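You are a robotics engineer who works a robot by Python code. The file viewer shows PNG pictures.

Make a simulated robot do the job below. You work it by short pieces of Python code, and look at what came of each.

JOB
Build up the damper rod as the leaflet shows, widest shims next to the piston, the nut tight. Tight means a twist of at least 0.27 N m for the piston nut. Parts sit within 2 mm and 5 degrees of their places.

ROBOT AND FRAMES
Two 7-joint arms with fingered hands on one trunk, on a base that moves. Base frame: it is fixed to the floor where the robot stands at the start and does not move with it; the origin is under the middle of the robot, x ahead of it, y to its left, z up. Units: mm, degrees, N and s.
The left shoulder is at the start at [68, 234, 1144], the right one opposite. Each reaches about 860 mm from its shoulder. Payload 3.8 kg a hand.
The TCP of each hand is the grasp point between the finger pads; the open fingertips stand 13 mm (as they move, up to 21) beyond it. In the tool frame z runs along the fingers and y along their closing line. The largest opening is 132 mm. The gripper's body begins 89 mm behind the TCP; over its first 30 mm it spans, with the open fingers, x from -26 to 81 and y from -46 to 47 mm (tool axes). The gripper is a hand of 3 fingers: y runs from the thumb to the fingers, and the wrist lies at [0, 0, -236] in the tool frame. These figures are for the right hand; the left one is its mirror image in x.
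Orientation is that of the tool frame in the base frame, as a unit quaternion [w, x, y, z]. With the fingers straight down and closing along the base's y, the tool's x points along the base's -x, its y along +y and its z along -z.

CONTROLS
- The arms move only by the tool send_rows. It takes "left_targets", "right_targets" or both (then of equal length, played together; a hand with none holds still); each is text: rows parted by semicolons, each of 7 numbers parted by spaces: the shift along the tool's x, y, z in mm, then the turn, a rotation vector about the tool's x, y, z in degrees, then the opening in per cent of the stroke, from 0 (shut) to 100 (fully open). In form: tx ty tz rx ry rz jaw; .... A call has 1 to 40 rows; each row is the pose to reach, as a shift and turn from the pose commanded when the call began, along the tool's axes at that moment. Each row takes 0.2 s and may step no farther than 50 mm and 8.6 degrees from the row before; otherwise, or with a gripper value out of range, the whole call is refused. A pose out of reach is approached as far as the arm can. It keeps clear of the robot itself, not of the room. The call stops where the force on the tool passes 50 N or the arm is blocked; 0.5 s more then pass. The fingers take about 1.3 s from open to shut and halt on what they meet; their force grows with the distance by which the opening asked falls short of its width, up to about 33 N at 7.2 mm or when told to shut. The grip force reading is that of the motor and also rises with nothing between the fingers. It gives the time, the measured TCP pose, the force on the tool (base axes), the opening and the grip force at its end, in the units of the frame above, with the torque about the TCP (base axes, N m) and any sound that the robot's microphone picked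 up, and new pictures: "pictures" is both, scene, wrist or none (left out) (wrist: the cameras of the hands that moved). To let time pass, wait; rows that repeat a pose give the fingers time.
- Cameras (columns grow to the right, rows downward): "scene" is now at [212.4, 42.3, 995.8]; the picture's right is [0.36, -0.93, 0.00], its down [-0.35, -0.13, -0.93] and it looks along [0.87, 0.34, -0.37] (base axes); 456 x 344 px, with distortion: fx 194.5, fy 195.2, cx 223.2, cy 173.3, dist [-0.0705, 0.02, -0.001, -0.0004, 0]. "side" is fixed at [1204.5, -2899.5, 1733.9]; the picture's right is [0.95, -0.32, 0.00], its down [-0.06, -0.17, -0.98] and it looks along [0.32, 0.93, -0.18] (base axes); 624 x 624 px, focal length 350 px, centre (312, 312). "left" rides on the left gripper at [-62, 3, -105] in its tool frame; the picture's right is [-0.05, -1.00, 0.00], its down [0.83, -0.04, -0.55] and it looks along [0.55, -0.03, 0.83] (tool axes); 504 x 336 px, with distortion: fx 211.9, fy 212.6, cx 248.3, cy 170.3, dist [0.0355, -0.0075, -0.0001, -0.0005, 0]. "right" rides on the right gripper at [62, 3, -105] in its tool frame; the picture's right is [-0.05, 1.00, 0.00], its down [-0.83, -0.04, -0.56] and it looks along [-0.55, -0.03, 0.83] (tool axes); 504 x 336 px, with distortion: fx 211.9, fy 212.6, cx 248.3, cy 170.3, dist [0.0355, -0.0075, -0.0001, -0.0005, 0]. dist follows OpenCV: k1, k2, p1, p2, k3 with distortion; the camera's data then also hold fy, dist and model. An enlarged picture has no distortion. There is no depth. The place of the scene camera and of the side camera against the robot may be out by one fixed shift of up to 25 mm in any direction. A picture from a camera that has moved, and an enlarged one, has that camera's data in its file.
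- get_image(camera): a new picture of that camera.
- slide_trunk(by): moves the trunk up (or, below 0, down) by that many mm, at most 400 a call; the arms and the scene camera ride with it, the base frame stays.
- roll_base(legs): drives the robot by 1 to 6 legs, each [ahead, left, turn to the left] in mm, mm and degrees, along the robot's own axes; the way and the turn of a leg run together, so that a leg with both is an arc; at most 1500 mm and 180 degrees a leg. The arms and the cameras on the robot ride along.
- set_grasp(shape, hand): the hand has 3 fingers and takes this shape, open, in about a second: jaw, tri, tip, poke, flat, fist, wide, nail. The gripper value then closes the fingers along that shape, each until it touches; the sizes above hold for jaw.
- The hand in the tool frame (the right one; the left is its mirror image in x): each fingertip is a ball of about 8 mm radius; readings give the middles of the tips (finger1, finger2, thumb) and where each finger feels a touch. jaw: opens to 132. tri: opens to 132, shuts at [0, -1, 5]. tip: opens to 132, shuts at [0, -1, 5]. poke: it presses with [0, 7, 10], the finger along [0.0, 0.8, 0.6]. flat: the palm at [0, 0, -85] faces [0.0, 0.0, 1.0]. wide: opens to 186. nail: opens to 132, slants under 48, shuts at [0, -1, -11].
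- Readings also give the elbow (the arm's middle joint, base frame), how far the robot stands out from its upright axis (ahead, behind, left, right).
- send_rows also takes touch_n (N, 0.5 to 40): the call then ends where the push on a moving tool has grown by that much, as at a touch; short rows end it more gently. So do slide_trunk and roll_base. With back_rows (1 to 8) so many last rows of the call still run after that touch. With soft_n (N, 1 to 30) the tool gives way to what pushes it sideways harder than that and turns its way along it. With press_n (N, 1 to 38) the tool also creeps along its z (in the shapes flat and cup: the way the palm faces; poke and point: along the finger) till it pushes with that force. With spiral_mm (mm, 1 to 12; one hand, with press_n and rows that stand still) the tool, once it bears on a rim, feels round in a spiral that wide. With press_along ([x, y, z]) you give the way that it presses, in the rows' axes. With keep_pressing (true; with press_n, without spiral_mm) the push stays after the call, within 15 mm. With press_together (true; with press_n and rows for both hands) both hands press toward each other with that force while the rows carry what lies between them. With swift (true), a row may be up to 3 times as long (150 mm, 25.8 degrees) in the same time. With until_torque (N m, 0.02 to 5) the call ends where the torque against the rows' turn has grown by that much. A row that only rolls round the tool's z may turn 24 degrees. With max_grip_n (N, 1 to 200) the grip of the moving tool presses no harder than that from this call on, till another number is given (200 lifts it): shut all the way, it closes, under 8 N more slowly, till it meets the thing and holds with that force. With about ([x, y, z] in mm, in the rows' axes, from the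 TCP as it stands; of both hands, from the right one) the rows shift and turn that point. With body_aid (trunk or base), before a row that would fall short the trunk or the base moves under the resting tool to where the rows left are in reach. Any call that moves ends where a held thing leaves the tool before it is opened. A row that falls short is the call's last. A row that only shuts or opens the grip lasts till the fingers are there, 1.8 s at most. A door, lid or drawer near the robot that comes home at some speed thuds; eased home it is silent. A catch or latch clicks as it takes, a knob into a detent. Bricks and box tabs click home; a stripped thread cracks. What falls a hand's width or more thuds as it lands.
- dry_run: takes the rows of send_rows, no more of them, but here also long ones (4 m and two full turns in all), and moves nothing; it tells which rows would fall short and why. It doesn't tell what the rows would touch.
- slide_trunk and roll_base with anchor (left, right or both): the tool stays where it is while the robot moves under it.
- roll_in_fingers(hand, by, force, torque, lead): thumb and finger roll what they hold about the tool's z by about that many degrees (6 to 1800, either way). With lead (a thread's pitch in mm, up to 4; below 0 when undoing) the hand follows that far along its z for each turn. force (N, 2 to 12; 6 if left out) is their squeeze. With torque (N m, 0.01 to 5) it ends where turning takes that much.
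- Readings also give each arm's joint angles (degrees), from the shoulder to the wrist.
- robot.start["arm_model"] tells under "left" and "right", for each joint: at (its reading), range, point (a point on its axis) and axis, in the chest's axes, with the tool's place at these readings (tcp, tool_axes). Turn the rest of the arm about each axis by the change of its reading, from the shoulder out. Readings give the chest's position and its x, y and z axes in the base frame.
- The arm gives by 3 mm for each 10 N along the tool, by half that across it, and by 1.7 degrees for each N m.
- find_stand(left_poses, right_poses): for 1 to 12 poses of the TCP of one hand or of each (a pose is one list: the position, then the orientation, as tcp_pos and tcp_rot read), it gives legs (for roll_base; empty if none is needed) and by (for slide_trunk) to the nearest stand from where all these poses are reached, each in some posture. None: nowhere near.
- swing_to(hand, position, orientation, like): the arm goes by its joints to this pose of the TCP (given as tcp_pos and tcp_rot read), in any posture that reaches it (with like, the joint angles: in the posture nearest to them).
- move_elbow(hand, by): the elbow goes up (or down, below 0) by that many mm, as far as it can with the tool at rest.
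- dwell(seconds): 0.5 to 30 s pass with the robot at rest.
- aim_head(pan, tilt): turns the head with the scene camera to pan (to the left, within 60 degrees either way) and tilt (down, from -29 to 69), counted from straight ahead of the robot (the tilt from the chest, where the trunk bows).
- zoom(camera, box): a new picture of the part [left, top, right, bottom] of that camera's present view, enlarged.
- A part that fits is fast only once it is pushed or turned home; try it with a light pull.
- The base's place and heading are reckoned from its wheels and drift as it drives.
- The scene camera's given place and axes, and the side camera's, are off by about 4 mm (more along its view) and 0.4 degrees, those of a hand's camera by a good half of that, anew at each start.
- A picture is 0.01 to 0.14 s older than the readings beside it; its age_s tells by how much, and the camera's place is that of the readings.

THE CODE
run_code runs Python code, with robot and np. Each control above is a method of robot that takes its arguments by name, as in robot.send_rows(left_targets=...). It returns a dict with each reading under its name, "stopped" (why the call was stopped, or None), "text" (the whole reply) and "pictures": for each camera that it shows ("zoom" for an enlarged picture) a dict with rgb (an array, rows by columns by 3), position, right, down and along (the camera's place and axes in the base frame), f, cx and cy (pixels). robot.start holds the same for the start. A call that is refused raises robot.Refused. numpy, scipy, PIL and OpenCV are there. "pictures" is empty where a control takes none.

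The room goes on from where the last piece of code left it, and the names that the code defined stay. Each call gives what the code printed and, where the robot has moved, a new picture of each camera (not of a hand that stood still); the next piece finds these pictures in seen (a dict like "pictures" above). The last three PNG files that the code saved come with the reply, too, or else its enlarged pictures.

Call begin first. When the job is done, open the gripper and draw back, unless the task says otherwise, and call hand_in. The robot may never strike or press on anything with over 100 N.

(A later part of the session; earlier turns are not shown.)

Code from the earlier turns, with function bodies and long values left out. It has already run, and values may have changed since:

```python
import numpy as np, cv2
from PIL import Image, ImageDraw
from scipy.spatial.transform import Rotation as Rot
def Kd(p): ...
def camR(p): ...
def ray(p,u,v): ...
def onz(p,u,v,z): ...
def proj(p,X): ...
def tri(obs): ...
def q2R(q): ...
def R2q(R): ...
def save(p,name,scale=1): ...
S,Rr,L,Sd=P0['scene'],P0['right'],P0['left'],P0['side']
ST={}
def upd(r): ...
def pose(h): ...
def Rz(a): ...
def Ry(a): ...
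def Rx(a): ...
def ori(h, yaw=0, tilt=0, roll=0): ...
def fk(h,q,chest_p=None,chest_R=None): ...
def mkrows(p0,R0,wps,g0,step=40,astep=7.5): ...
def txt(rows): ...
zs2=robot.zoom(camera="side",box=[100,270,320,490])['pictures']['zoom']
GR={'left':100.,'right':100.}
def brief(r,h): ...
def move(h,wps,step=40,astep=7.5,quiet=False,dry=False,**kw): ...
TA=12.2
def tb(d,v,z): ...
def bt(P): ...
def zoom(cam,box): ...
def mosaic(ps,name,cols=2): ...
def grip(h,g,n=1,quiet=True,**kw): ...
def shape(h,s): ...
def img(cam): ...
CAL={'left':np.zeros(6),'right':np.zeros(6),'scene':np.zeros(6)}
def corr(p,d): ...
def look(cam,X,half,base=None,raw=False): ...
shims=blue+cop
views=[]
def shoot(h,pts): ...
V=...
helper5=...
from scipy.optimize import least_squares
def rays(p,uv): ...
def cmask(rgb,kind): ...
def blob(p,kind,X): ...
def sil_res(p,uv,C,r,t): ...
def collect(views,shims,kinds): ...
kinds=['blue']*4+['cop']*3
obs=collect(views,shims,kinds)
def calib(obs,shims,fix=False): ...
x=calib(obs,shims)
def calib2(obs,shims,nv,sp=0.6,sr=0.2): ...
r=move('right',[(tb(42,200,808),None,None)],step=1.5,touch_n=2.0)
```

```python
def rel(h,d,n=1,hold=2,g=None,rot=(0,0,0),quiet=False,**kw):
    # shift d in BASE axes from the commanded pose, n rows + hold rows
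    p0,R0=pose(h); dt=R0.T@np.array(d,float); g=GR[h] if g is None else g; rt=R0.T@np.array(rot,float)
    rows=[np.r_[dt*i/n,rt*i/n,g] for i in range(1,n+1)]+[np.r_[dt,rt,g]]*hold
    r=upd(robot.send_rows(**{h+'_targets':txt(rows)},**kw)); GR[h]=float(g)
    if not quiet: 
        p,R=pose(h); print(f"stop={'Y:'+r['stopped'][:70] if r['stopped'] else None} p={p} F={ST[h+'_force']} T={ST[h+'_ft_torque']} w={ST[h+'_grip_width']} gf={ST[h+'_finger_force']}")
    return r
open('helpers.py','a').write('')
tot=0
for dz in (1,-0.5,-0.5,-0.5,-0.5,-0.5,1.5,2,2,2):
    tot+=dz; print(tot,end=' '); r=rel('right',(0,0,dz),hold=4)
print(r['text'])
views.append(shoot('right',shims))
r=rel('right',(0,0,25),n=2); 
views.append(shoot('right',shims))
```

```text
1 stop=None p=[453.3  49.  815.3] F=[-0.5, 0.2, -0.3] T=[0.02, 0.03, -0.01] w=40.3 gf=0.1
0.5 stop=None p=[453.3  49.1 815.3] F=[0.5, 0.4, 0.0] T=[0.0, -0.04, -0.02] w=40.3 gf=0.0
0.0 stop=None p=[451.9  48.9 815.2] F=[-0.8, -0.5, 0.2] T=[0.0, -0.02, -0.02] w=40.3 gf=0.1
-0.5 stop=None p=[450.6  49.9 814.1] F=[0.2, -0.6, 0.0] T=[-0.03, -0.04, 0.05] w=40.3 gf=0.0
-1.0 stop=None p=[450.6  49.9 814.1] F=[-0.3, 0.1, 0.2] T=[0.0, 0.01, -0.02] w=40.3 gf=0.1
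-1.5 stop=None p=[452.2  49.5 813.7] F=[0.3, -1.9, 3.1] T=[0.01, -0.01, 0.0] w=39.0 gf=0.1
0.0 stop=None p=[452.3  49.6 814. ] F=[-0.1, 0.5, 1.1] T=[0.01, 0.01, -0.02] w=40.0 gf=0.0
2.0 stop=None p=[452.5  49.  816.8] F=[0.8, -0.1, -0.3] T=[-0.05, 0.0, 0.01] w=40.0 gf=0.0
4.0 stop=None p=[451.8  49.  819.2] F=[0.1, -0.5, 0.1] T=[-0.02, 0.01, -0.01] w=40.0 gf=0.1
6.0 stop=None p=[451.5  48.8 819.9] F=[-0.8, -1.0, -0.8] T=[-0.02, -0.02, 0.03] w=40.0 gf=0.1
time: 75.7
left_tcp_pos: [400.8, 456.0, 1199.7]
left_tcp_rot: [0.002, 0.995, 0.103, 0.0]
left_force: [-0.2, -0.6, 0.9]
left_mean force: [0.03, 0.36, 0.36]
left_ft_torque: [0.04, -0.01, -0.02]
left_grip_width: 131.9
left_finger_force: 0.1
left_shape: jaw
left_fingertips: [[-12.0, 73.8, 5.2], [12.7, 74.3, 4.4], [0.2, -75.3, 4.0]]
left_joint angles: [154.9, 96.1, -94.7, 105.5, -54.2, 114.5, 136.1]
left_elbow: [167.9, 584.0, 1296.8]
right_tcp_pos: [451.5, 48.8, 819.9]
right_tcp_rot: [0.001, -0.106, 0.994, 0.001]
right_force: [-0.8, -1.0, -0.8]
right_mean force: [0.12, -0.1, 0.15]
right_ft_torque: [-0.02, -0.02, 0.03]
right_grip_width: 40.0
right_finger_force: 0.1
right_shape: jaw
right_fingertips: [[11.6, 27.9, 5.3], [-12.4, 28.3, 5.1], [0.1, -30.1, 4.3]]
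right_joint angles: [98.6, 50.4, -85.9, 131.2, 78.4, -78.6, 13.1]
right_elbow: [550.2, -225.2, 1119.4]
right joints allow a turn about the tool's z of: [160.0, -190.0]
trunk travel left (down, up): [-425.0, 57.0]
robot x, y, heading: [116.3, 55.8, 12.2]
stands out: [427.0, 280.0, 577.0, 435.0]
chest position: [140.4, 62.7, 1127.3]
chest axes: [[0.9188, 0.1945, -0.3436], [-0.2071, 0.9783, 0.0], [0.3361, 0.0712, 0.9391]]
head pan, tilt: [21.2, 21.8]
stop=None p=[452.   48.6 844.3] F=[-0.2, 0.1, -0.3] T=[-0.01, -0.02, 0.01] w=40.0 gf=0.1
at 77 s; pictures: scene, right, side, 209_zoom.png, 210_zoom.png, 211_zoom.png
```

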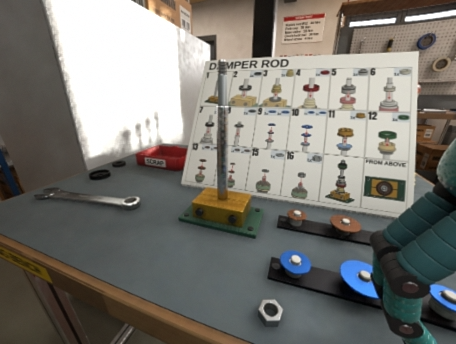

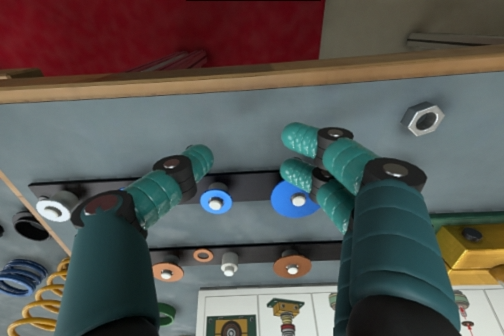

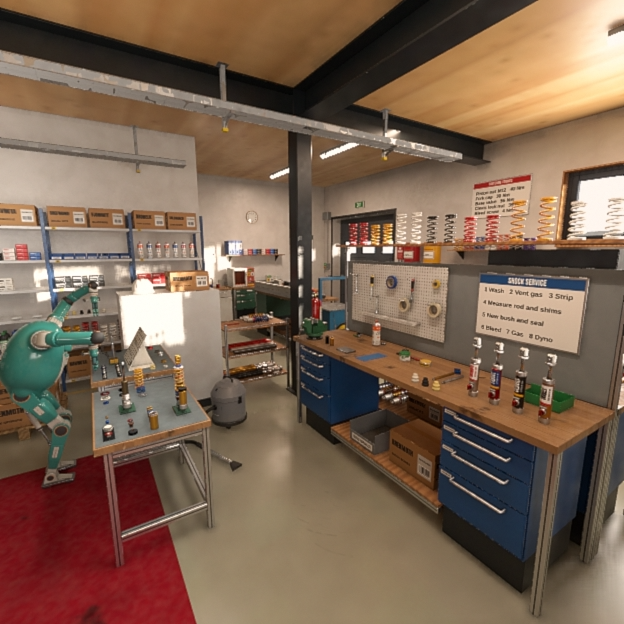

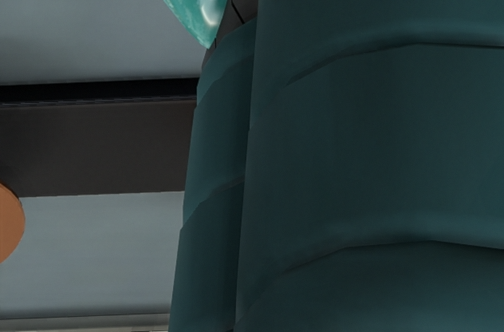

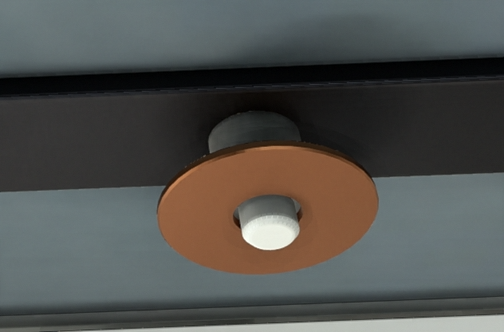

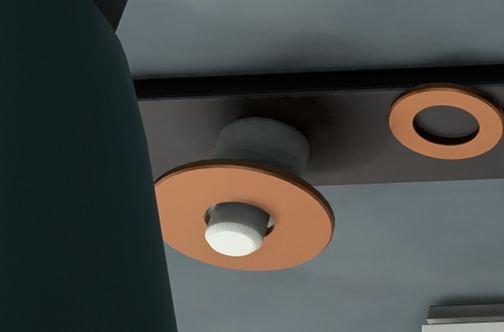

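```python
helper6 = r'''
CMD={}
def sync(h=None):
    for k in ([h] if h else ['left','right']): CMD[k]=pose(k)
def show(r,h,full=False):
    p,R=pose(h); mf=ST.get(h+'_mean force') if (h+'_mean force') in r else ST[h+'_force']
    s=f"stop={'Y:'+r['stopped'][:110] if r.get('stopped') else None} p={p} F={mf} T={ST[h+'_ft_torque']} w={ST[h+'_grip_width']} gf={ST[h+'_finger_force']}"
    if full: s+=f" q={ST[h+'_joint angles']} el={bt(ST[h+'_elbow'])}"
    for l in r['text'].split('\n'):
        if any(k in l for k in ('sound','heard','short','touch','felt','left the','slid')) and l not in (r.get('stopped') or ''): s+='\n   | '+l[:260]
    print(s)
def move(h,wps,step=40,astep=7.5,quiet=False,dry=False,hold=2,blend=0.25,**kw):
    p0,R0=CMD[h]
    rows=mkrows(p0,R0,wps,GR[h],step,astep)
    if dry:
        r=robot.dry_run(**{h+'_targets':txt(rows)}); print(r['text'].split('\n')[0]); return r
    rows=rows+[rows[-1]]*hold
    assert len(rows)<=40, len(rows)
    r=upd(robot.send_rows(**{h+'_targets':txt(rows)},**kw)); GR[h]=float(rows[-1][6])
    pm,Rm=pose(h)
    pt=p0+R0@rows[-1][:3]; Rt=R0@Rot.from_rotvec(np.radians(rows[-1][3:6])).as_matrix()
    if r['stopped'] or 'press_n' in kw or 'soft_n' in kw or np.linalg.norm(pm-pt)>5: CMD[h]=(pm,Rm)
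    else: CMD[h]=(pt+blend*(pm-pt),Rt@Rot.from_rotvec(blend*Rot.from_matrix(Rt.T@Rm).as_rotvec()).as_matrix())
    if not quiet: show(r,h,True)
    return r
def rel(h,d,n=1,hold=2,g=None,rot=(0,0,0),quiet=False,**kw):
    p0,R0=CMD[h]; dt=R0.T@np.array(d,float); g=GR[h] if g is None else g; rt=R0.T@np.array(rot,float)
    rows=[np.r_[dt*i/n,rt*i/n,g] for i in range(1,n+1)]+[np.r_[dt,rt,g]]*hold
    r=upd(robot.send_rows(**{h+'_targets':txt(rows)},**kw)); GR[h]=float(g)
    if r['stopped'] or 'press_n' in kw or 'soft_n' in kw: sync(h)
    else: CMD[h]=(p0+np.array(d,float),Rot.from_rotvec(np.radians(rot)).as_matrix()@R0)
    if not quiet: show(r,h)
    return r
def drive(legs,**kw):
    r=upd(robot.roll_base(legs=legs,**kw)); sync()
    x,y,hd=ST['robot x, y, heading']; print('base',bt([x,y,0]),'hd',round(hd-TA,1),'stop',r['stopped'],ST['stands out']); return r
def overlay(p,circles,pts=(),col=(255,255,0)):
    im=Image.fromarray(np.asarray(p['rgb']).astype(np.uint8)); d=ImageDraw.Draw(im)
    for C,r in circles:
        a=np.linspace(0,2*np.pi,48,endpoint=False); uv=proj(p,np.array(C)+r*np.c_[np.cos(a),np.sin(a),0*a])
        for u,v in uv: d.point((u,v),fill=col); d.point((u+1,v),fill=col)
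    for X in pts:
        u,v=proj(p,X); d.line((u-4,v,u+4,v),fill=(255,0,0)); d.line((u,v-4,u,v+4),fill=(255,0,0))
    return np.array(im)
'''
open('helpers.py','a').write(helper6); exec(helper6)
sync()
obs=collect(views,shims,kinds); x2=calib2(obs,shims,len(views))
move('right',[(tb(42,200,1080),ori('right',TA),50)])
move('left',[(tb(60,640,1200),ori('left',TA),None)])
move('right',[(tb(140,400,1080),ori('right',TA),50)])
rodg=tb(170,415,1010)
b=img('right'); z1=look('right',rodg,50,b); z2=look('scene',rodg,60)
mosaic([z1,z2],'a.png')
```

```text
cal [ 0.44 -0.92 -0.11 -0.25  0.   -0.17] rms 0.11310458950192091
sd [0.35 0.75 1.17 0.07 0.11 0.15 0.46 0.55 1.37 0.07]
[[480.97 159.79 821.39  15.96]
 [495.92  95.62 821.42  22.  ]
 [510.78  31.45 821.78  13.04]
 [525.6  -32.68 821.97  19.  ]
 [573.32 181.22 821.77  13.73]
 [588.17 117.   822.    19.76]
 [617.83 -11.33 822.52  16.7 ]]
[[ 1.44 -0.13 -0.7  -0.1   0.07 -0.06]
 [ 0.73 -0.47 -1.01 -0.07 -0.02 -0.05]
 [-0.76  0.23  0.54  0.02 -0.1  -0.12]
 [-0.41  0.19 -0.08 -0.13 -0.1  -0.08]
 [-0.09 -0.13  0.32 -0.01 -0.1  -0.03]
 [-0.41  0.15  0.09 -0.07  0.04 -0.11]
 [ 0.12 -0.6   0.93 -0.08  0.16  0.02]
 [ 0.25  0.73  0.39 -0.06  0.24  0.27]
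 [ 0.   -1.2   0.05  0.02 -0.04 -0.06]
 [-0.29 -0.04  0.66 -0.07 -0.08 -0.02]
 [-0.02  0.56 -0.97  0.17  0.01  0.11]
 [-0.51  0.65 -0.23  0.22 -0.08  0.04]]
stop=None p=[ 453.2   52.3 1079.2] F=[0.03, -0.52, 0.12] T=[-0.02, 0.01, -0.02] w=65.0 gf=0.0 q=[125.3, 58.7, -64.2, 122.7, 120.3, -96.2, 5.7] el=[  49.95  -94.08 1273.7 ]
stop=None p=[ 382.7  479.2 1200.9] F=[-1.0, -0.4, -0.1] T=[-0.04, 0.01, -0.05] w=131.9 gf=0.0 q=[171.0, 99.8, -111.7, 105.9, -54.8, 115.2, 131.6] el=[-148.09  793.82 1295.  ]
   | left hand out of reach, approached as far as the arm can: row 1 (row 1: joint 1, 6 at its end (1 is at the shoulder); short by 7.0 mm and 0.0 degrees)
stop=None p=[ 507.2  266.5 1079.7] F=[0.5, 0.53, -0.17] T=[-0.02, 0.01, 0.0] w=65.0 gf=0.0 q=[132.0, 21.7, -72.2, 73.5, 110.4, -98.1, -7.5] el=[  77.62  113.87 1268.  ]
at 81 s; pictures: scene, right, left, side, a.png
```

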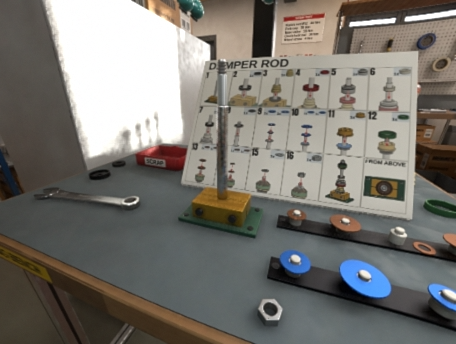

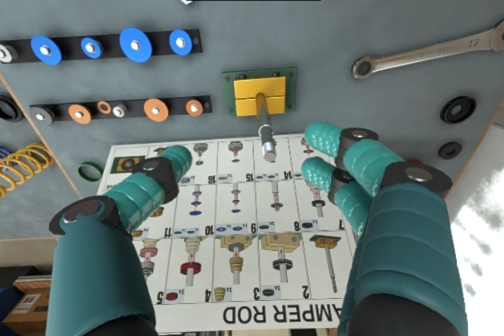

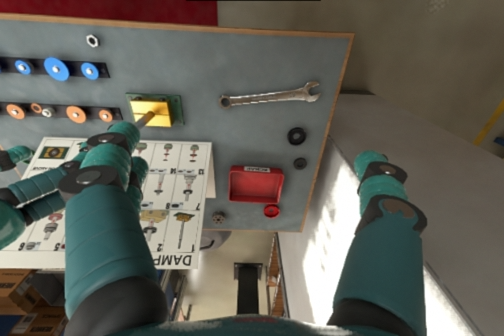

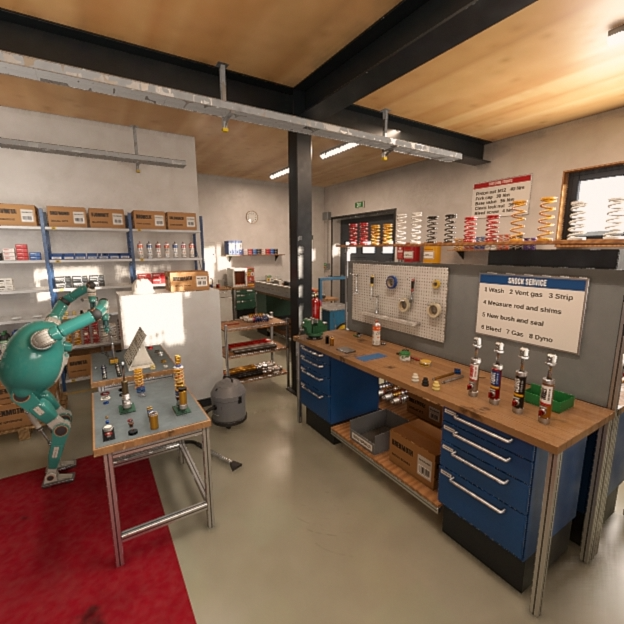

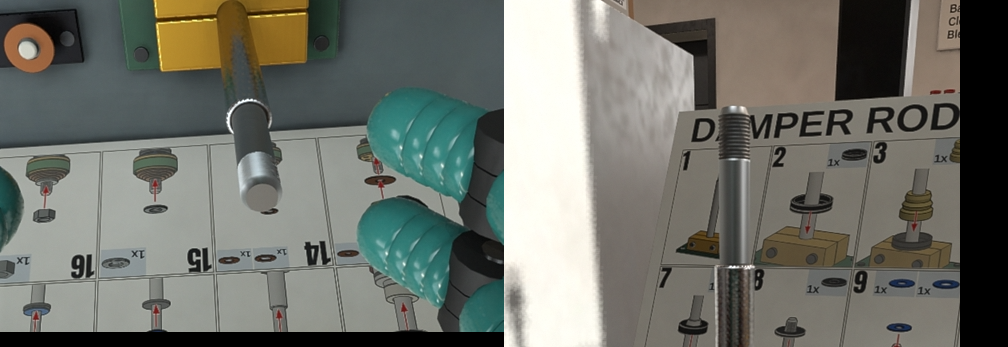

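```python
CAL['right']=x2[:6].copy()
rodv=[look('right',rodg,40)]
move('right',[(tb(140,400,1060),ori('right',TA+60),None)]); rodv.append(look('right',rodg,40))
move('right',[(tb(150,400,1060),ori('right',TA-60),None)]); rodv.append(look('right',rodg,40))
rods=look('scene',rodg,40)
mosaic(rodv+[rods],'a.png',2)
L2=seen['left']
for u,v in ((339,91),(372,95)): print('wall foot',bt(onz(L2,u,v,0)))
print('wall top near', bt(tri([(zs2,49,62),(S,84,27)])[0]), tri([(zs2,49,62),(S,84,27)])[1])
for n,(u,v) in {'FL':(355,33),'BL':(302,232),'cup':(296,135),'rub':(300,163),'red':(272,211),'oldp':(218,217),'leafBL':(212,142),'leaf back L':(214,197)}.items(): print(n,bt(onz(L2,u,v,803)))
print('scrap',[bt(onz(L2,u,v,828)) for u,v in ((285,172),(280,203),(229,201))])
```

```text
stop=None p=[ 506.3  265.2 1060.4] F=[0.38, -0.08, 0.75] T=[-0.02, 0.01, -0.02] w=65.0 gf=0.1 q=[126.1, 20.3, -67.0, 75.9, 103.8, -100.7, -65.0] el=[  87.68  115.48 1235.8 ]
stop=None p=[ 515.4  268.6 1060. ] F=[-0.26, 0.15, -0.24] T=[-0.04, 0.01, -0.03] w=65.0 gf=0.1 q=[132.0, 22.0, -77.6, 73.6, 112.2, -93.3, 50.8] el=[  76.33  111.69 1268.4 ]
wall foot [ 282.19 1180.68    0.  ]
wall foot [ 295.81 1380.78    0.  ]
wall top near [ 300.8   713.87 1265.32] [100.87, 100.87]
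FL [  0.91 840.88 803.  ]
BL [582.86 851.62 803.  ]
cup [219.93 765.2  803.  ]
rub [302.38 791.37 803.  ]
red [488.64 735.12 803.  ]
oldp [525.51 559.09 803.  ]
leafBL [251.35 550.05 803.  ]
leaf back L [439.2  548.72 803.  ]
scrap [array([317.89, 748.27, 828.  ]), array([430.18, 750.11, 828.  ]), array([430.62, 596.96, 828.  ])]
at 87 s; pictures: scene, right, side, a.png
```

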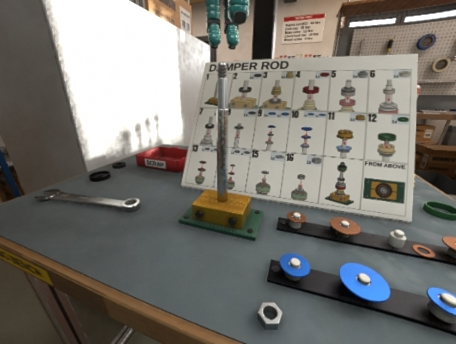

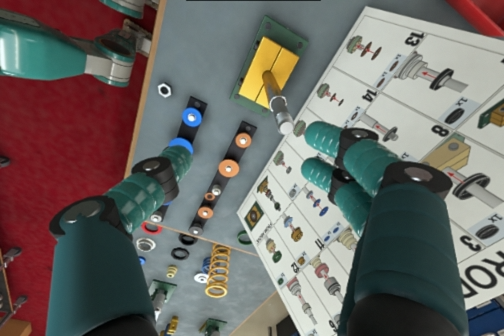

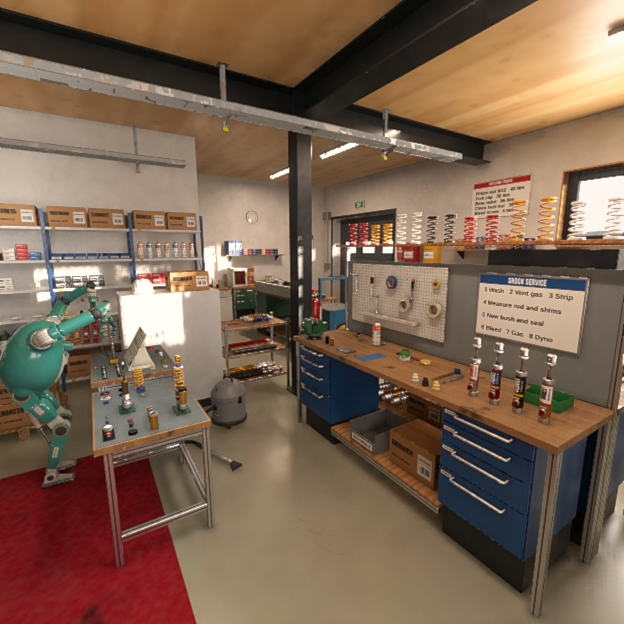

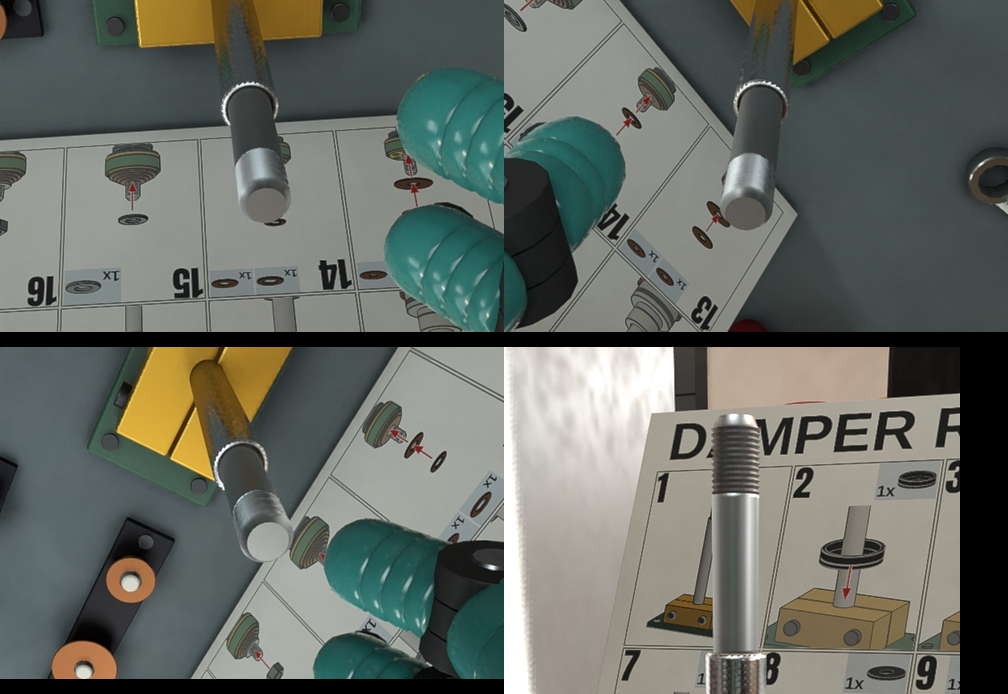

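```python
top,e=tri([(rodv[0],265.5,205),(rodv[1],745-504,212),(rodv[2],268,542-347)]); print(top,e,bt(top))
sh,e=tri([(rodv[0],250,108),(rodv[1],761-504,105),(rodv[2],241,466-347)]); print(sh,e)
ft=onz(rodv[2],207,376-347,830); print(ft)
for z in (825,830,835,840): print(z,onz(rodv[2],207,376-347,z))
ROD=top.copy()
ov=[overlay(p,[(top,4.7),(top-[0,0,2],6),([top[0],top[1],sh[2]],8),([top[0],top[1],834],8)]) for p in rodv]
mosaic(ov+[overlay(rods,[(top,4.7),([top[0],top[1],sh[2]],8)])],'a.png',2)
# scene camera offset from common points
S2=img('scene')
pts=[(x2[6:9],), (x2[10:13],)]
zz=[look('scene',X,35,S2) for X in (x2[6:9],x2[10:13],x2[22:25],x2[26:29])]
mosaic([overlay(z,[(x2[6+4*i:9+4*i],x2[9+4*i]) for i in range(7)]) for z in zz],'b.png',2)
```

```text
[ 532.21  287.59 1028.08] [0.93, 0.59, 0.51] [ 170.95  415.86 1028.08]
[532.31 287.84 974.21] [0.79, 0.63, 0.48]
[533.54 286.43 830.  ]
825 [534.4 286.  825. ]
830 [533.54 286.43 830.  ]
835 [532.69 286.86 835.  ]
840 [531.83 287.29 840.  ]
at 87 s; pictures: a.png, b.png
```

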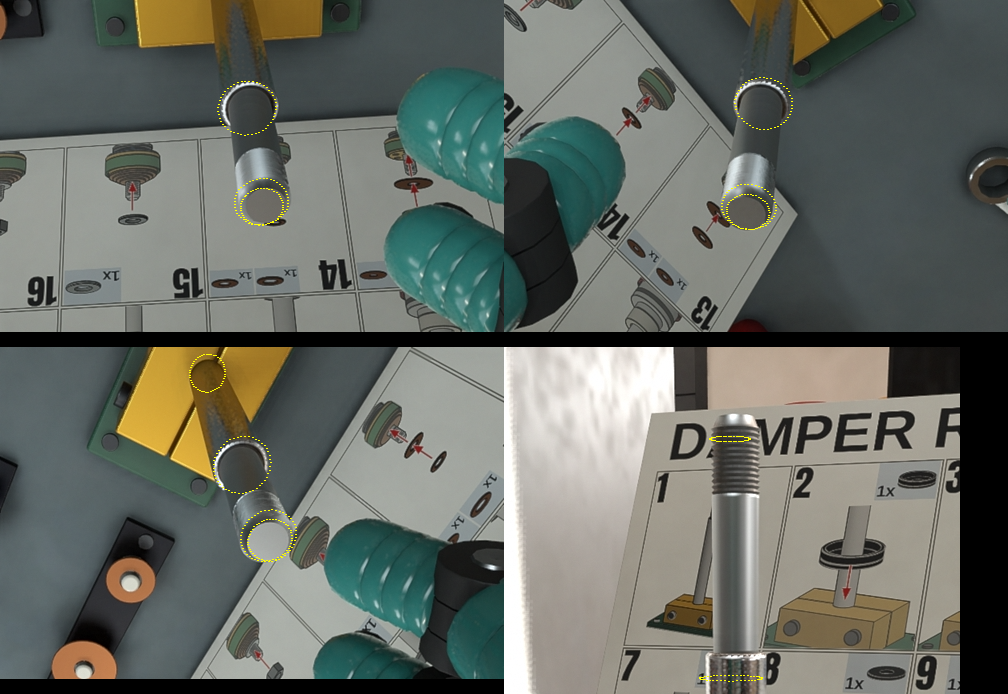

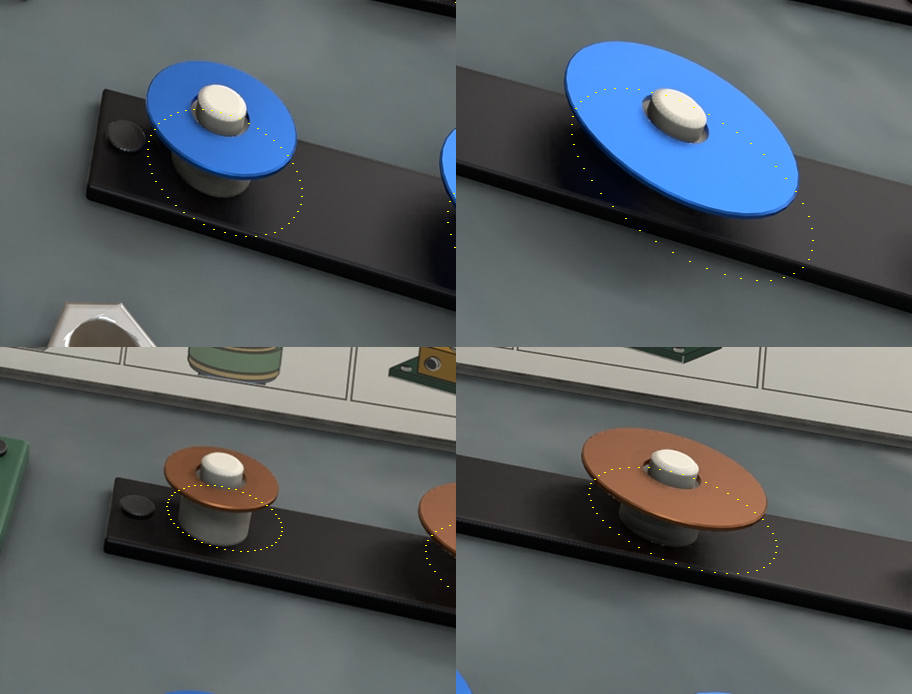

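```python
CAL['scene']=np.zeros(6)
SH=x2[6:34].reshape(7,4).copy()
so=[]
for i in range(7):
    u,v=proj(S2,SH[i,:3]+[0,0,10])
    if u>425: continue
    z=look('scene',SH[i,:3]+[0,0,10],35,S2); c=blob(z,kinds[i],SH[i,:3]+[0,0,10]); so.append((i,z,c[::8]))
def res(d):
    out=[sil_res(corr(z,d),c,SH[i,:3],SH[i,3],1.0)*0.4 for i,z,c in so]
    pr=corr(rods,d)
    out.append((proj(pr,top)-[736-504,414-347])*.5); out.append((proj(pr,[top[0],top[1],974.2])-[736.5-504,653-347])*.5)
    return np.concatenate(out)
s=least_squares(res,np.zeros(6)); print(s.x,np.sqrt(np.mean(s.fun**2)),s.fun[-4:], camR(S2).T@s.x[:3])
CAL['scene']=s.x
pr=corr(rods,s.x)
dist=(top-pr['position'])@pr['along']; print(dist,pr['f'],dist/pr['f'])
zt=look('scene',top-[0,0,25],20,S2); save(zt,'a.png',3)
print(zt['f'],proj(zt,top),proj(zt,top-[0,0,54]),proj(zt,top+6*zt['right']),proj(zt,top-[0,0,54]+6*zt['right']))
```

```text
[-1.57  9.96 -5.67  0.21  0.01  0.04] 0.13692098296160546 [-0.09  0.65 -0.06 -1.18] [-8.37 -3.59 -7.14]
234.7304110643061 973.7 0.2410705669757688
1128.4 [227.38  43.87] [228.03 317.14] [256.22  43.87] [254.62 317.14]
at 87 s; pictures: a.png
```

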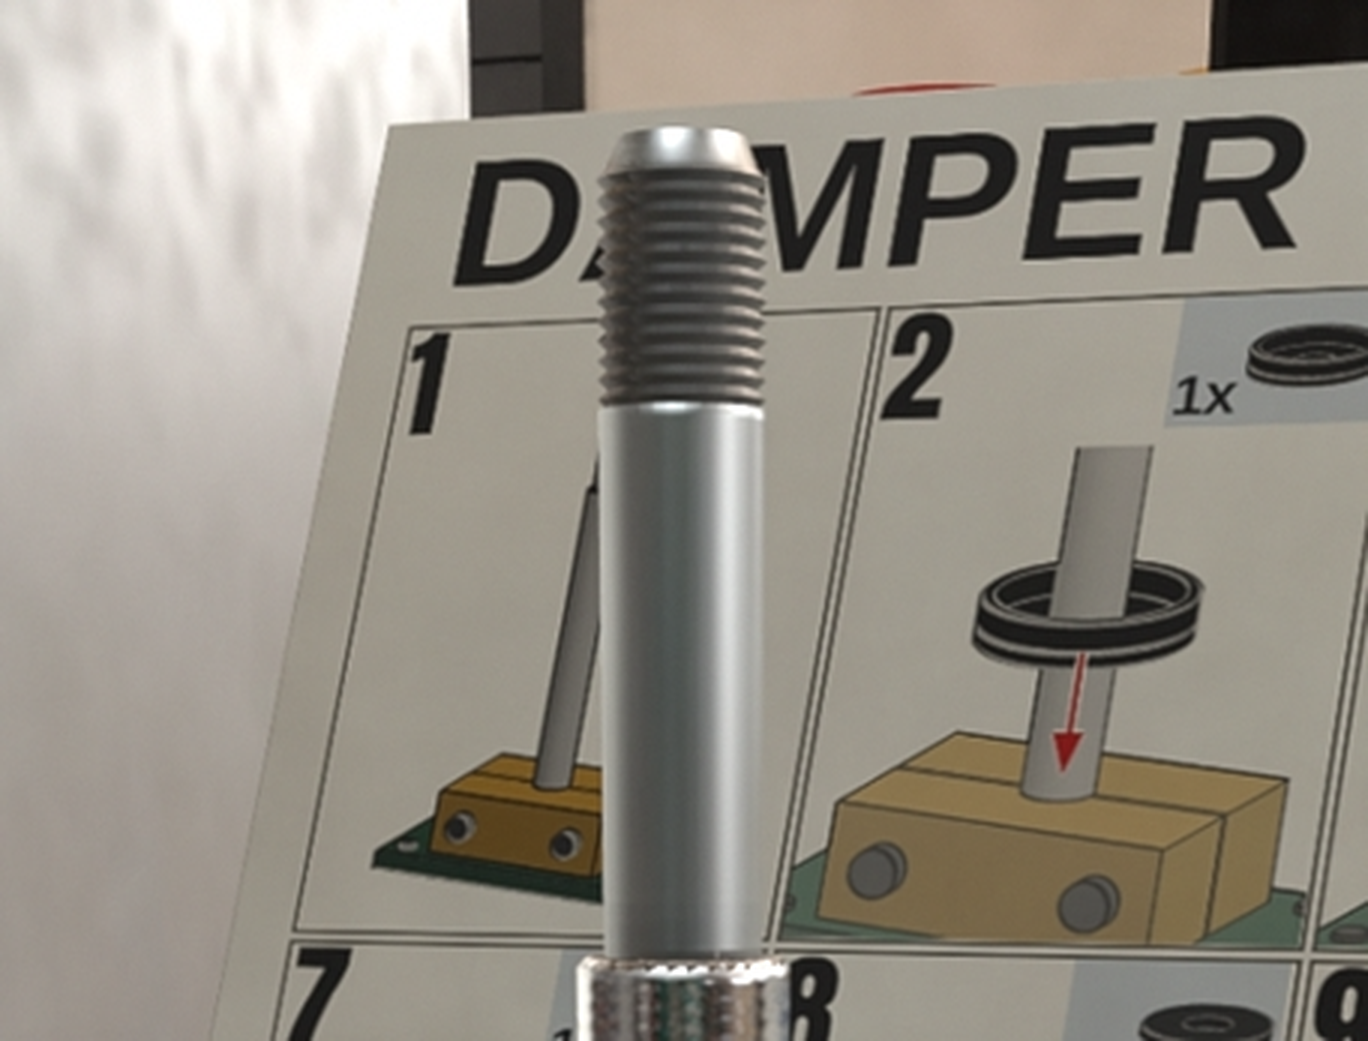

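```python
move('right',[(tb(120,380,1100),ori('right',TA),None),(tb(40,-60,1100),None,100)])
VL=[(tb(90,230,920),0,0),(tb(90,230,900),-45,0),(tb(90,230,900),-90,0),(tb(100,230,900),0,-20),(tb(100,230,900),0,15),(tb(90,230,900),40,0),(tb(100,170,890),0,0),(tb(70,260,870),0,0)]
move('left',[(tb(60,500,1100),ori('left',TA),None),(tb(60,230,1100),None,None),(VL[0][0],None,None)],dry=True)
move('left',[(tb(60,500,1100),ori('left',TA),None),(tb(60,230,1100),None,None)]+[(p,ori('left',TA+y,t),None) for p,y,t in VL],dry=True,step=150,astep=30)
```

```text
stop=None p=[ 502.9 -204.8 1102.6] F=[0.22, -0.54, 0.2] T=[-0.01, -0.01, 0.03] w=131.8 gf=0.0 q=[105.0, 107.7, -51.8, 125.1, 123.2, -105.4, -40.4] el=[-163.79 -257.4  1242.5 ]
every row is in reach
every row is in reach
at 92 s; pictures: scene, right, side
```

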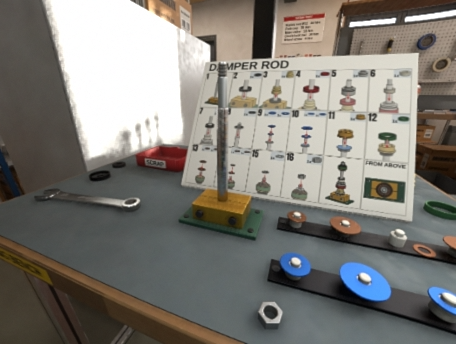

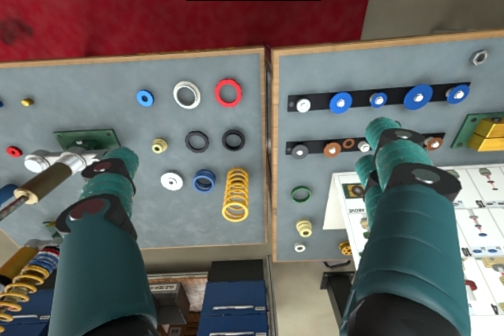

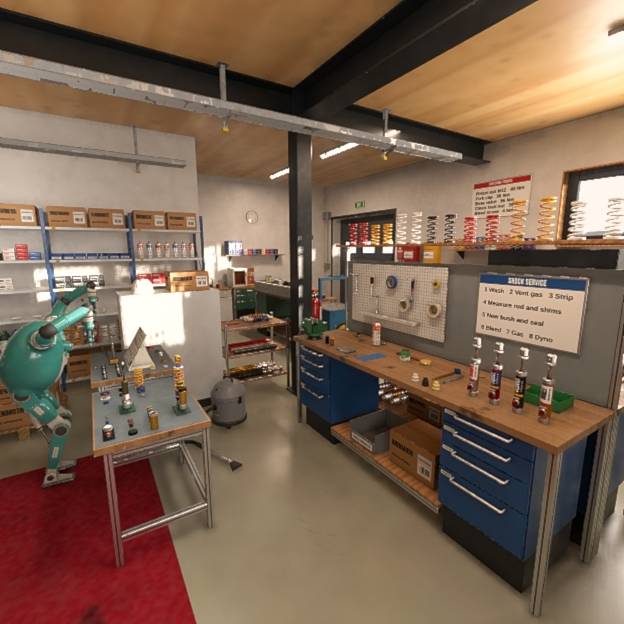

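```python
RP=seen['right']; RPc=corr(RP,CAL['right'])
for n,(u,v,z) in {'green':(302,193,806),'bump':(304,229,815),'spacer':(300,247,806),'piston':(346,248,812),'BR':(274,261,800),'spring top':(235,212,900),'leafBR':(329,172,802),'leaf back':(328,232,802)}.items(): print(n,bt(onz(RPc,u,v,z)))
move('left',[(tb(60,500,1100),ori('left',TA),None),(tb(60,230,1100),None,None),(VL[0][0],None,None)])
viewsL=[]
for p,y,t in VL:
    r=move('left',[(p,ori('left',TA+y,t),None)])
    if r['stopped'] or ST['left_elbow'][2]<1110: break
    viewsL.append(shoot('left',SH[:,:3]))
obsL=collect(viewsL,SH[:,:3],kinds); xL=calib2(obsL,SH[:,:3],len(viewsL))
mosaic([v['base'] for v in viewsL],'a.png',3)
```

```text
green [317.88  58.34 806.  ]
bump [437.41  72.45 815.  ]
spacer [526.48  70.82 806.  ]
piston [527.15 202.88 812.  ]
BR [602.35  -4.59 800.  ]
spring top [281.36 -97.83 900.  ]
leafBR [261.16 115.49 802.  ]
leaf back [467.66 145.2  802.  ]
stop=None p=[495.5  91.6 918.2] F=[0.33, 0.65, -0.5] T=[-0.03, -0.01, -0.03] w=131.9 gf=0.0 q=[150.8, 26.7, -119.5, 106.8, -50.0, 47.4, 172.4] el=[  34.5   456.72 1342.6 ]
stop=None p=[492.5  89.8 918.1] F=[0.56, -0.16, 0.1] T=[-0.02, 0.01, 0.01] w=131.9 gf=0.0 q=[150.8, 26.7, -119.4, 107.0, -50.1, 47.4, 172.2] el=[  35.62  454.33 1342.4 ]
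stop=None p=[492.7  89.4 898.6] F=[-0.03, -0.35, 0.06] T=[0.02, 0.04, 0.0] w=131.9 gf=0.1 q=[143.1, 28.3, -113.4, 107.3, -60.9, 51.6, 134.9] el=[  64.11  470.17 1308.1 ]
stop=None p=[492.4  89.2 898.8] F=[0.45, -0.03, -0.03] T=[0.01, 0.0, -0.01] w=131.9 gf=0.2 q=[137.1, 30.7, -106.7, 107.6, -67.4, 57.8, 93.5] el=[  78.62  491.38 1287.6 ]
stop=None p=[501.7  91.4 898.9] F=[0.06, 0.01, 0.12] T=[0.03, 0.01, 0.0] w=131.9 gf=0.1 q=[136.0, 25.4, -116.7, 87.7, -34.1, 64.0, 151.1] el=[  79.72  462.4  1274.6 ]
stop=None p=[505.5  91.7 898.8] F=[0.15, 0.15, 0.18] T=[0.04, -0.01, 0.01] w=131.9 gf=0.1 q=[168.8, 8.1, -137.0, 113.9, -40.9, 20.4, 173.6] el=[ -55.5   350.44 1382.  ]
stop=None p=[492.5  88.8 899.5] F=[-0.18, 0.07, -0.15] T=[0.0, 0.01, 0.03] w=131.9 gf=0.0 q=[166.5, 7.9, -141.8, 106.3, -2.0, 31.2, 173.6] el=[ -43.12  354.21 1374.  ]
stop=None p=[514.2  31.5 890.2] F=[0.05, 0.17, -0.12] T=[0.0, -0.03, 0.02] w=131.9 gf=0.0 q=[159.1, 5.4, -133.8, 93.4, -16.0, 38.8, 148.7] el=[ -14.41  343.61 1341.1 ]
stop=None p=[466.7 112.9 869.6] F=[0.0, 0.03, -0.18] T=[-0.01, 0.0, -0.01] w=131.9 gf=0.0 q=[161.9, 11.9, -139.7, 114.1, -18.5, 23.5, 146.8] el=[ -19.85  373.84 1370.7 ]
cal [-1.09 -1.96 -3.38 -0.15 -0.25 -0.02] rms 0.12037779631003369
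sd [0.45 0.77 1.38 0.09 0.13 0.18 0.51 0.7  1.52 0.12]
[[480.89 157.84 821.88  15.49]
 [495.3   95.45 822.08  21.37]
 [509.58  33.08 822.67  12.62]
 [523.83 -29.14 823.11  18.38]
 [570.47 178.38 822.71  13.37]
 [584.81 116.06 823.01  19.22]
 [613.37  -8.5  823.6   16.27]]
[[ 0.45 -0.45  0.72  0.04 -0.09 -0.  ]
 [-0.08 -0.07 -0.18 -0.1   0.07  0.1 ]
 [-0.01  0.19 -0.4   0.02  0.19  0.25]
 [-0.24 -0.39  0.49  0.09 -0.14 -0.02]
 [-0.24 -0.36 -0.03  0.02 -0.02 -0.13]
 [-0.39 -0.05 -0.53  0.15 -0.18 -0.07]
 [ 1.21  0.65 -0.39 -0.11  0.01 -0.02]
 [-0.81  0.31  0.19 -0.2   0.   -0.12]]
at 110 s; pictures: scene, left, side, a.png
```

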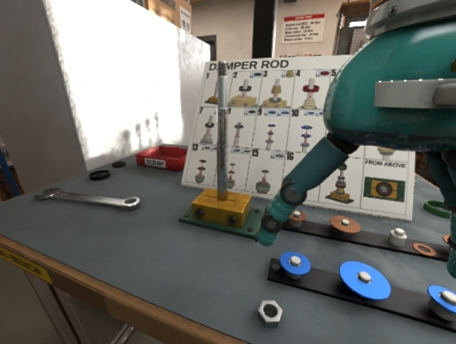

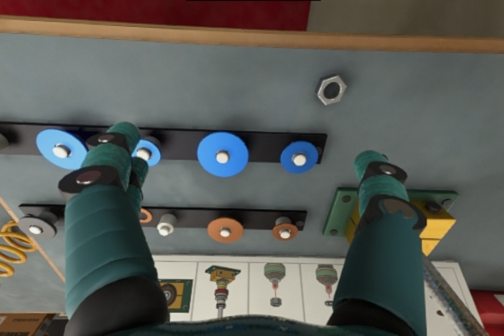

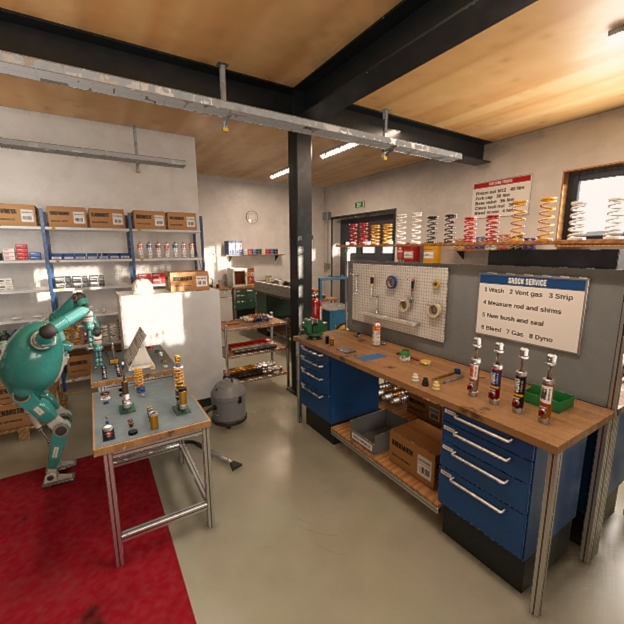

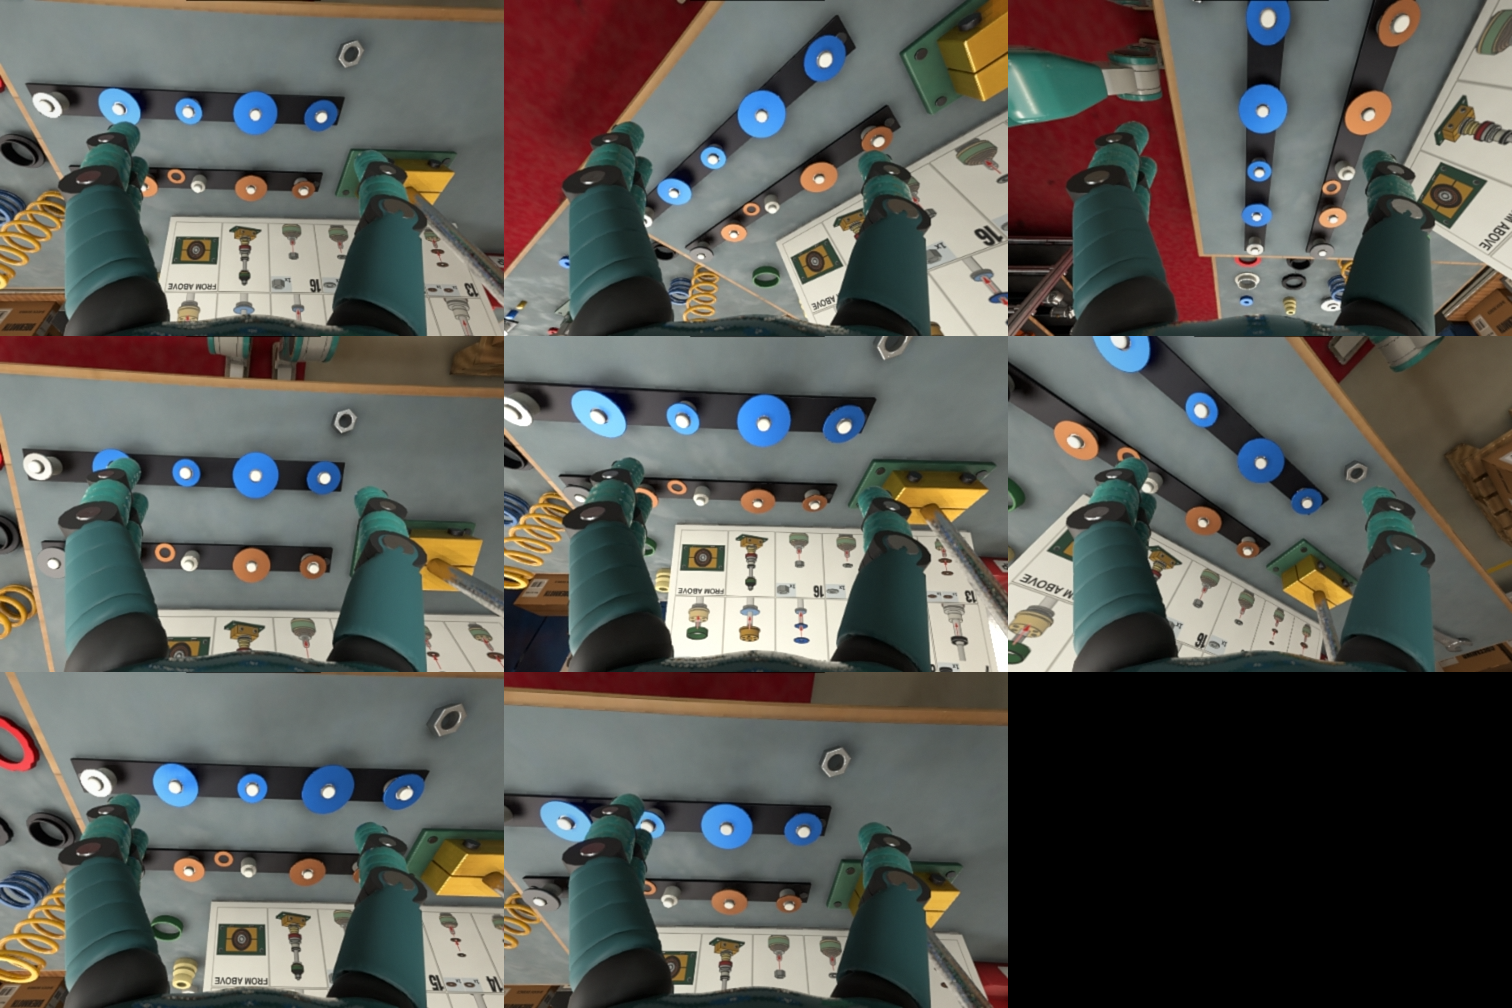

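```python
def calib3(obs,SH,nv,sp=0.6,sr=0.15):
    def res(x):
        d=x[:6]; out=[]; E=x[9:].reshape(nv,6)
        for vi,i,p,c in obs:
            out.append(sil_res(corr(p,d+E[vi]),c[::3],SH[i,:3]+x[6:9],SH[i,3],1.0)/0.15)
        out.append(d/np.array([2,2,3,.25,.25,.25])); out.append(x[6:9]/1.0)
        out.append((E/np.array([sp]*3+[sr]*3)).ravel())
        return np.concatenate(out)
    s=least_squares(res,np.zeros(9+nv*6),max_nfev=30)
    print('cal',s.x[:6],'shift',s.x[6:9],'rms',np.sqrt(np.mean(s.fun[:-9-6*nv]**2))*.15); print(s.x[9:].reshape(nv,6))
    return s.x
xL=calib3(obsL,SH,len(viewsL)); CAL['left']=xL[:6].copy()
move('left',[(tb(60,240,1100),ori('left',TA-45),None),(tb(60,520,1100),None,None)])
r=drive([[40,120,0]])
```

```text
cal [-1.54 -1.19 -7.58 -0.05 -0.16 -0.05] shift [-0.72  0.   -0.82] rms 0.13238025100447912
[[ 0.51 -0.12  0.22  0.04 -0.06  0.01]
 [ 0.12 -0.3  -0.17 -0.16  0.05  0.07]
 [ 0.04  0.09 -0.29 -0.02  0.19  0.2 ]
 [-0.2  -0.33  0.39  0.09 -0.11 -0.05]
 [-0.1   0.01  0.3   0.04 -0.01 -0.08]
 [-0.34  0.02 -0.78  0.15 -0.13 -0.03]
 [-0.11  0.87 -0.24 -0.05 -0.06 -0.03]
 [-0.05 -0.35  0.26 -0.11  0.07 -0.11]]
stop=None p=[ 398.   366.4 1097.4] F=[-0.1, 0.3, -0.34] T=[-0.02, 0.01, 0.0] w=131.9 gf=0.0 q=[148.0, 92.9, -95.9, 127.3, -54.9, 94.3, 108.4] el=[ -97.64  774.94 1293.7 ]
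base [-240.74  399.39    0.  ] hd -0.6 stop None [406.0, 280.0, 567.0, 610.0]
at 115 s; pictures: scene, right, left, side
```

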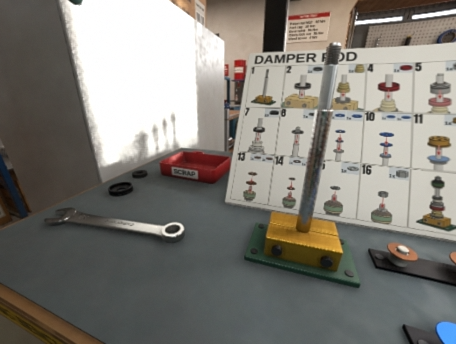

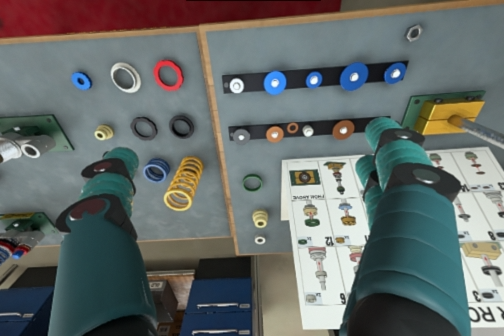

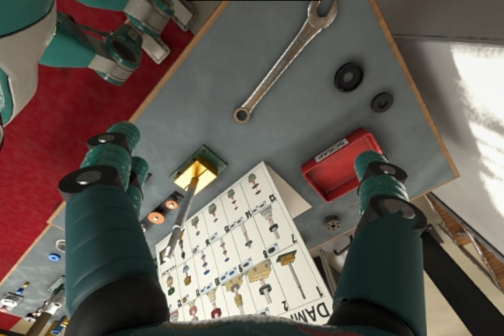

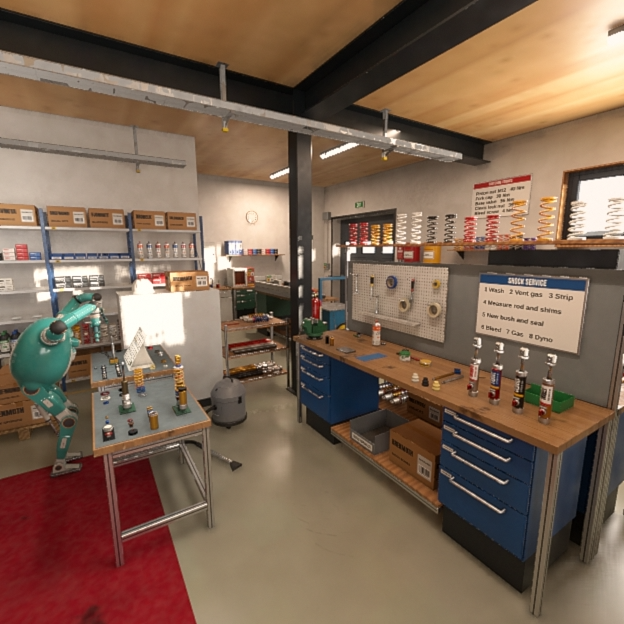

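```python
cup=tb(222,767,805)
move('left',[(tb(200,765,1050),ori('left',TA-20),None),(tb(200,765,880),None,60)])
c1=look('left',cup,32); c1b=look('left',tb(302,791,805),32)
move('left',[(tb(215,775,860),ori('left',TA-80),None)])
c2=look('left',cup,32); c2b=look('left',tb(302,791,805),32)
c3=look('scene',cup,32)
mosaic([c1,c2,c1b,c2b,c3],'a.png',2)
```

```text
stop=None p=[485.6 632.8 879.8] F=[-0.15, 0.1, -0.26] T=[-0.05, 0.01, 0.0] w=77.6 gf=0.0 q=[118.6, 93.1, -112.5, 112.5, -80.1, 66.4, 108.6] el=[ -37.03  911.41 1230.  ]
stop=None p=[499.8 648.8 860.2] F=[-0.15, -0.16, 0.1] T=[-0.01, 0.01, 0.02] w=77.9 gf=0.0 q=[117.5, 91.3, -113.4, 107.8, -79.2, 64.3, 45.2] el=[ -25.58  906.17 1221.5 ]
at 120 s; pictures: scene, left, side, a.png
```

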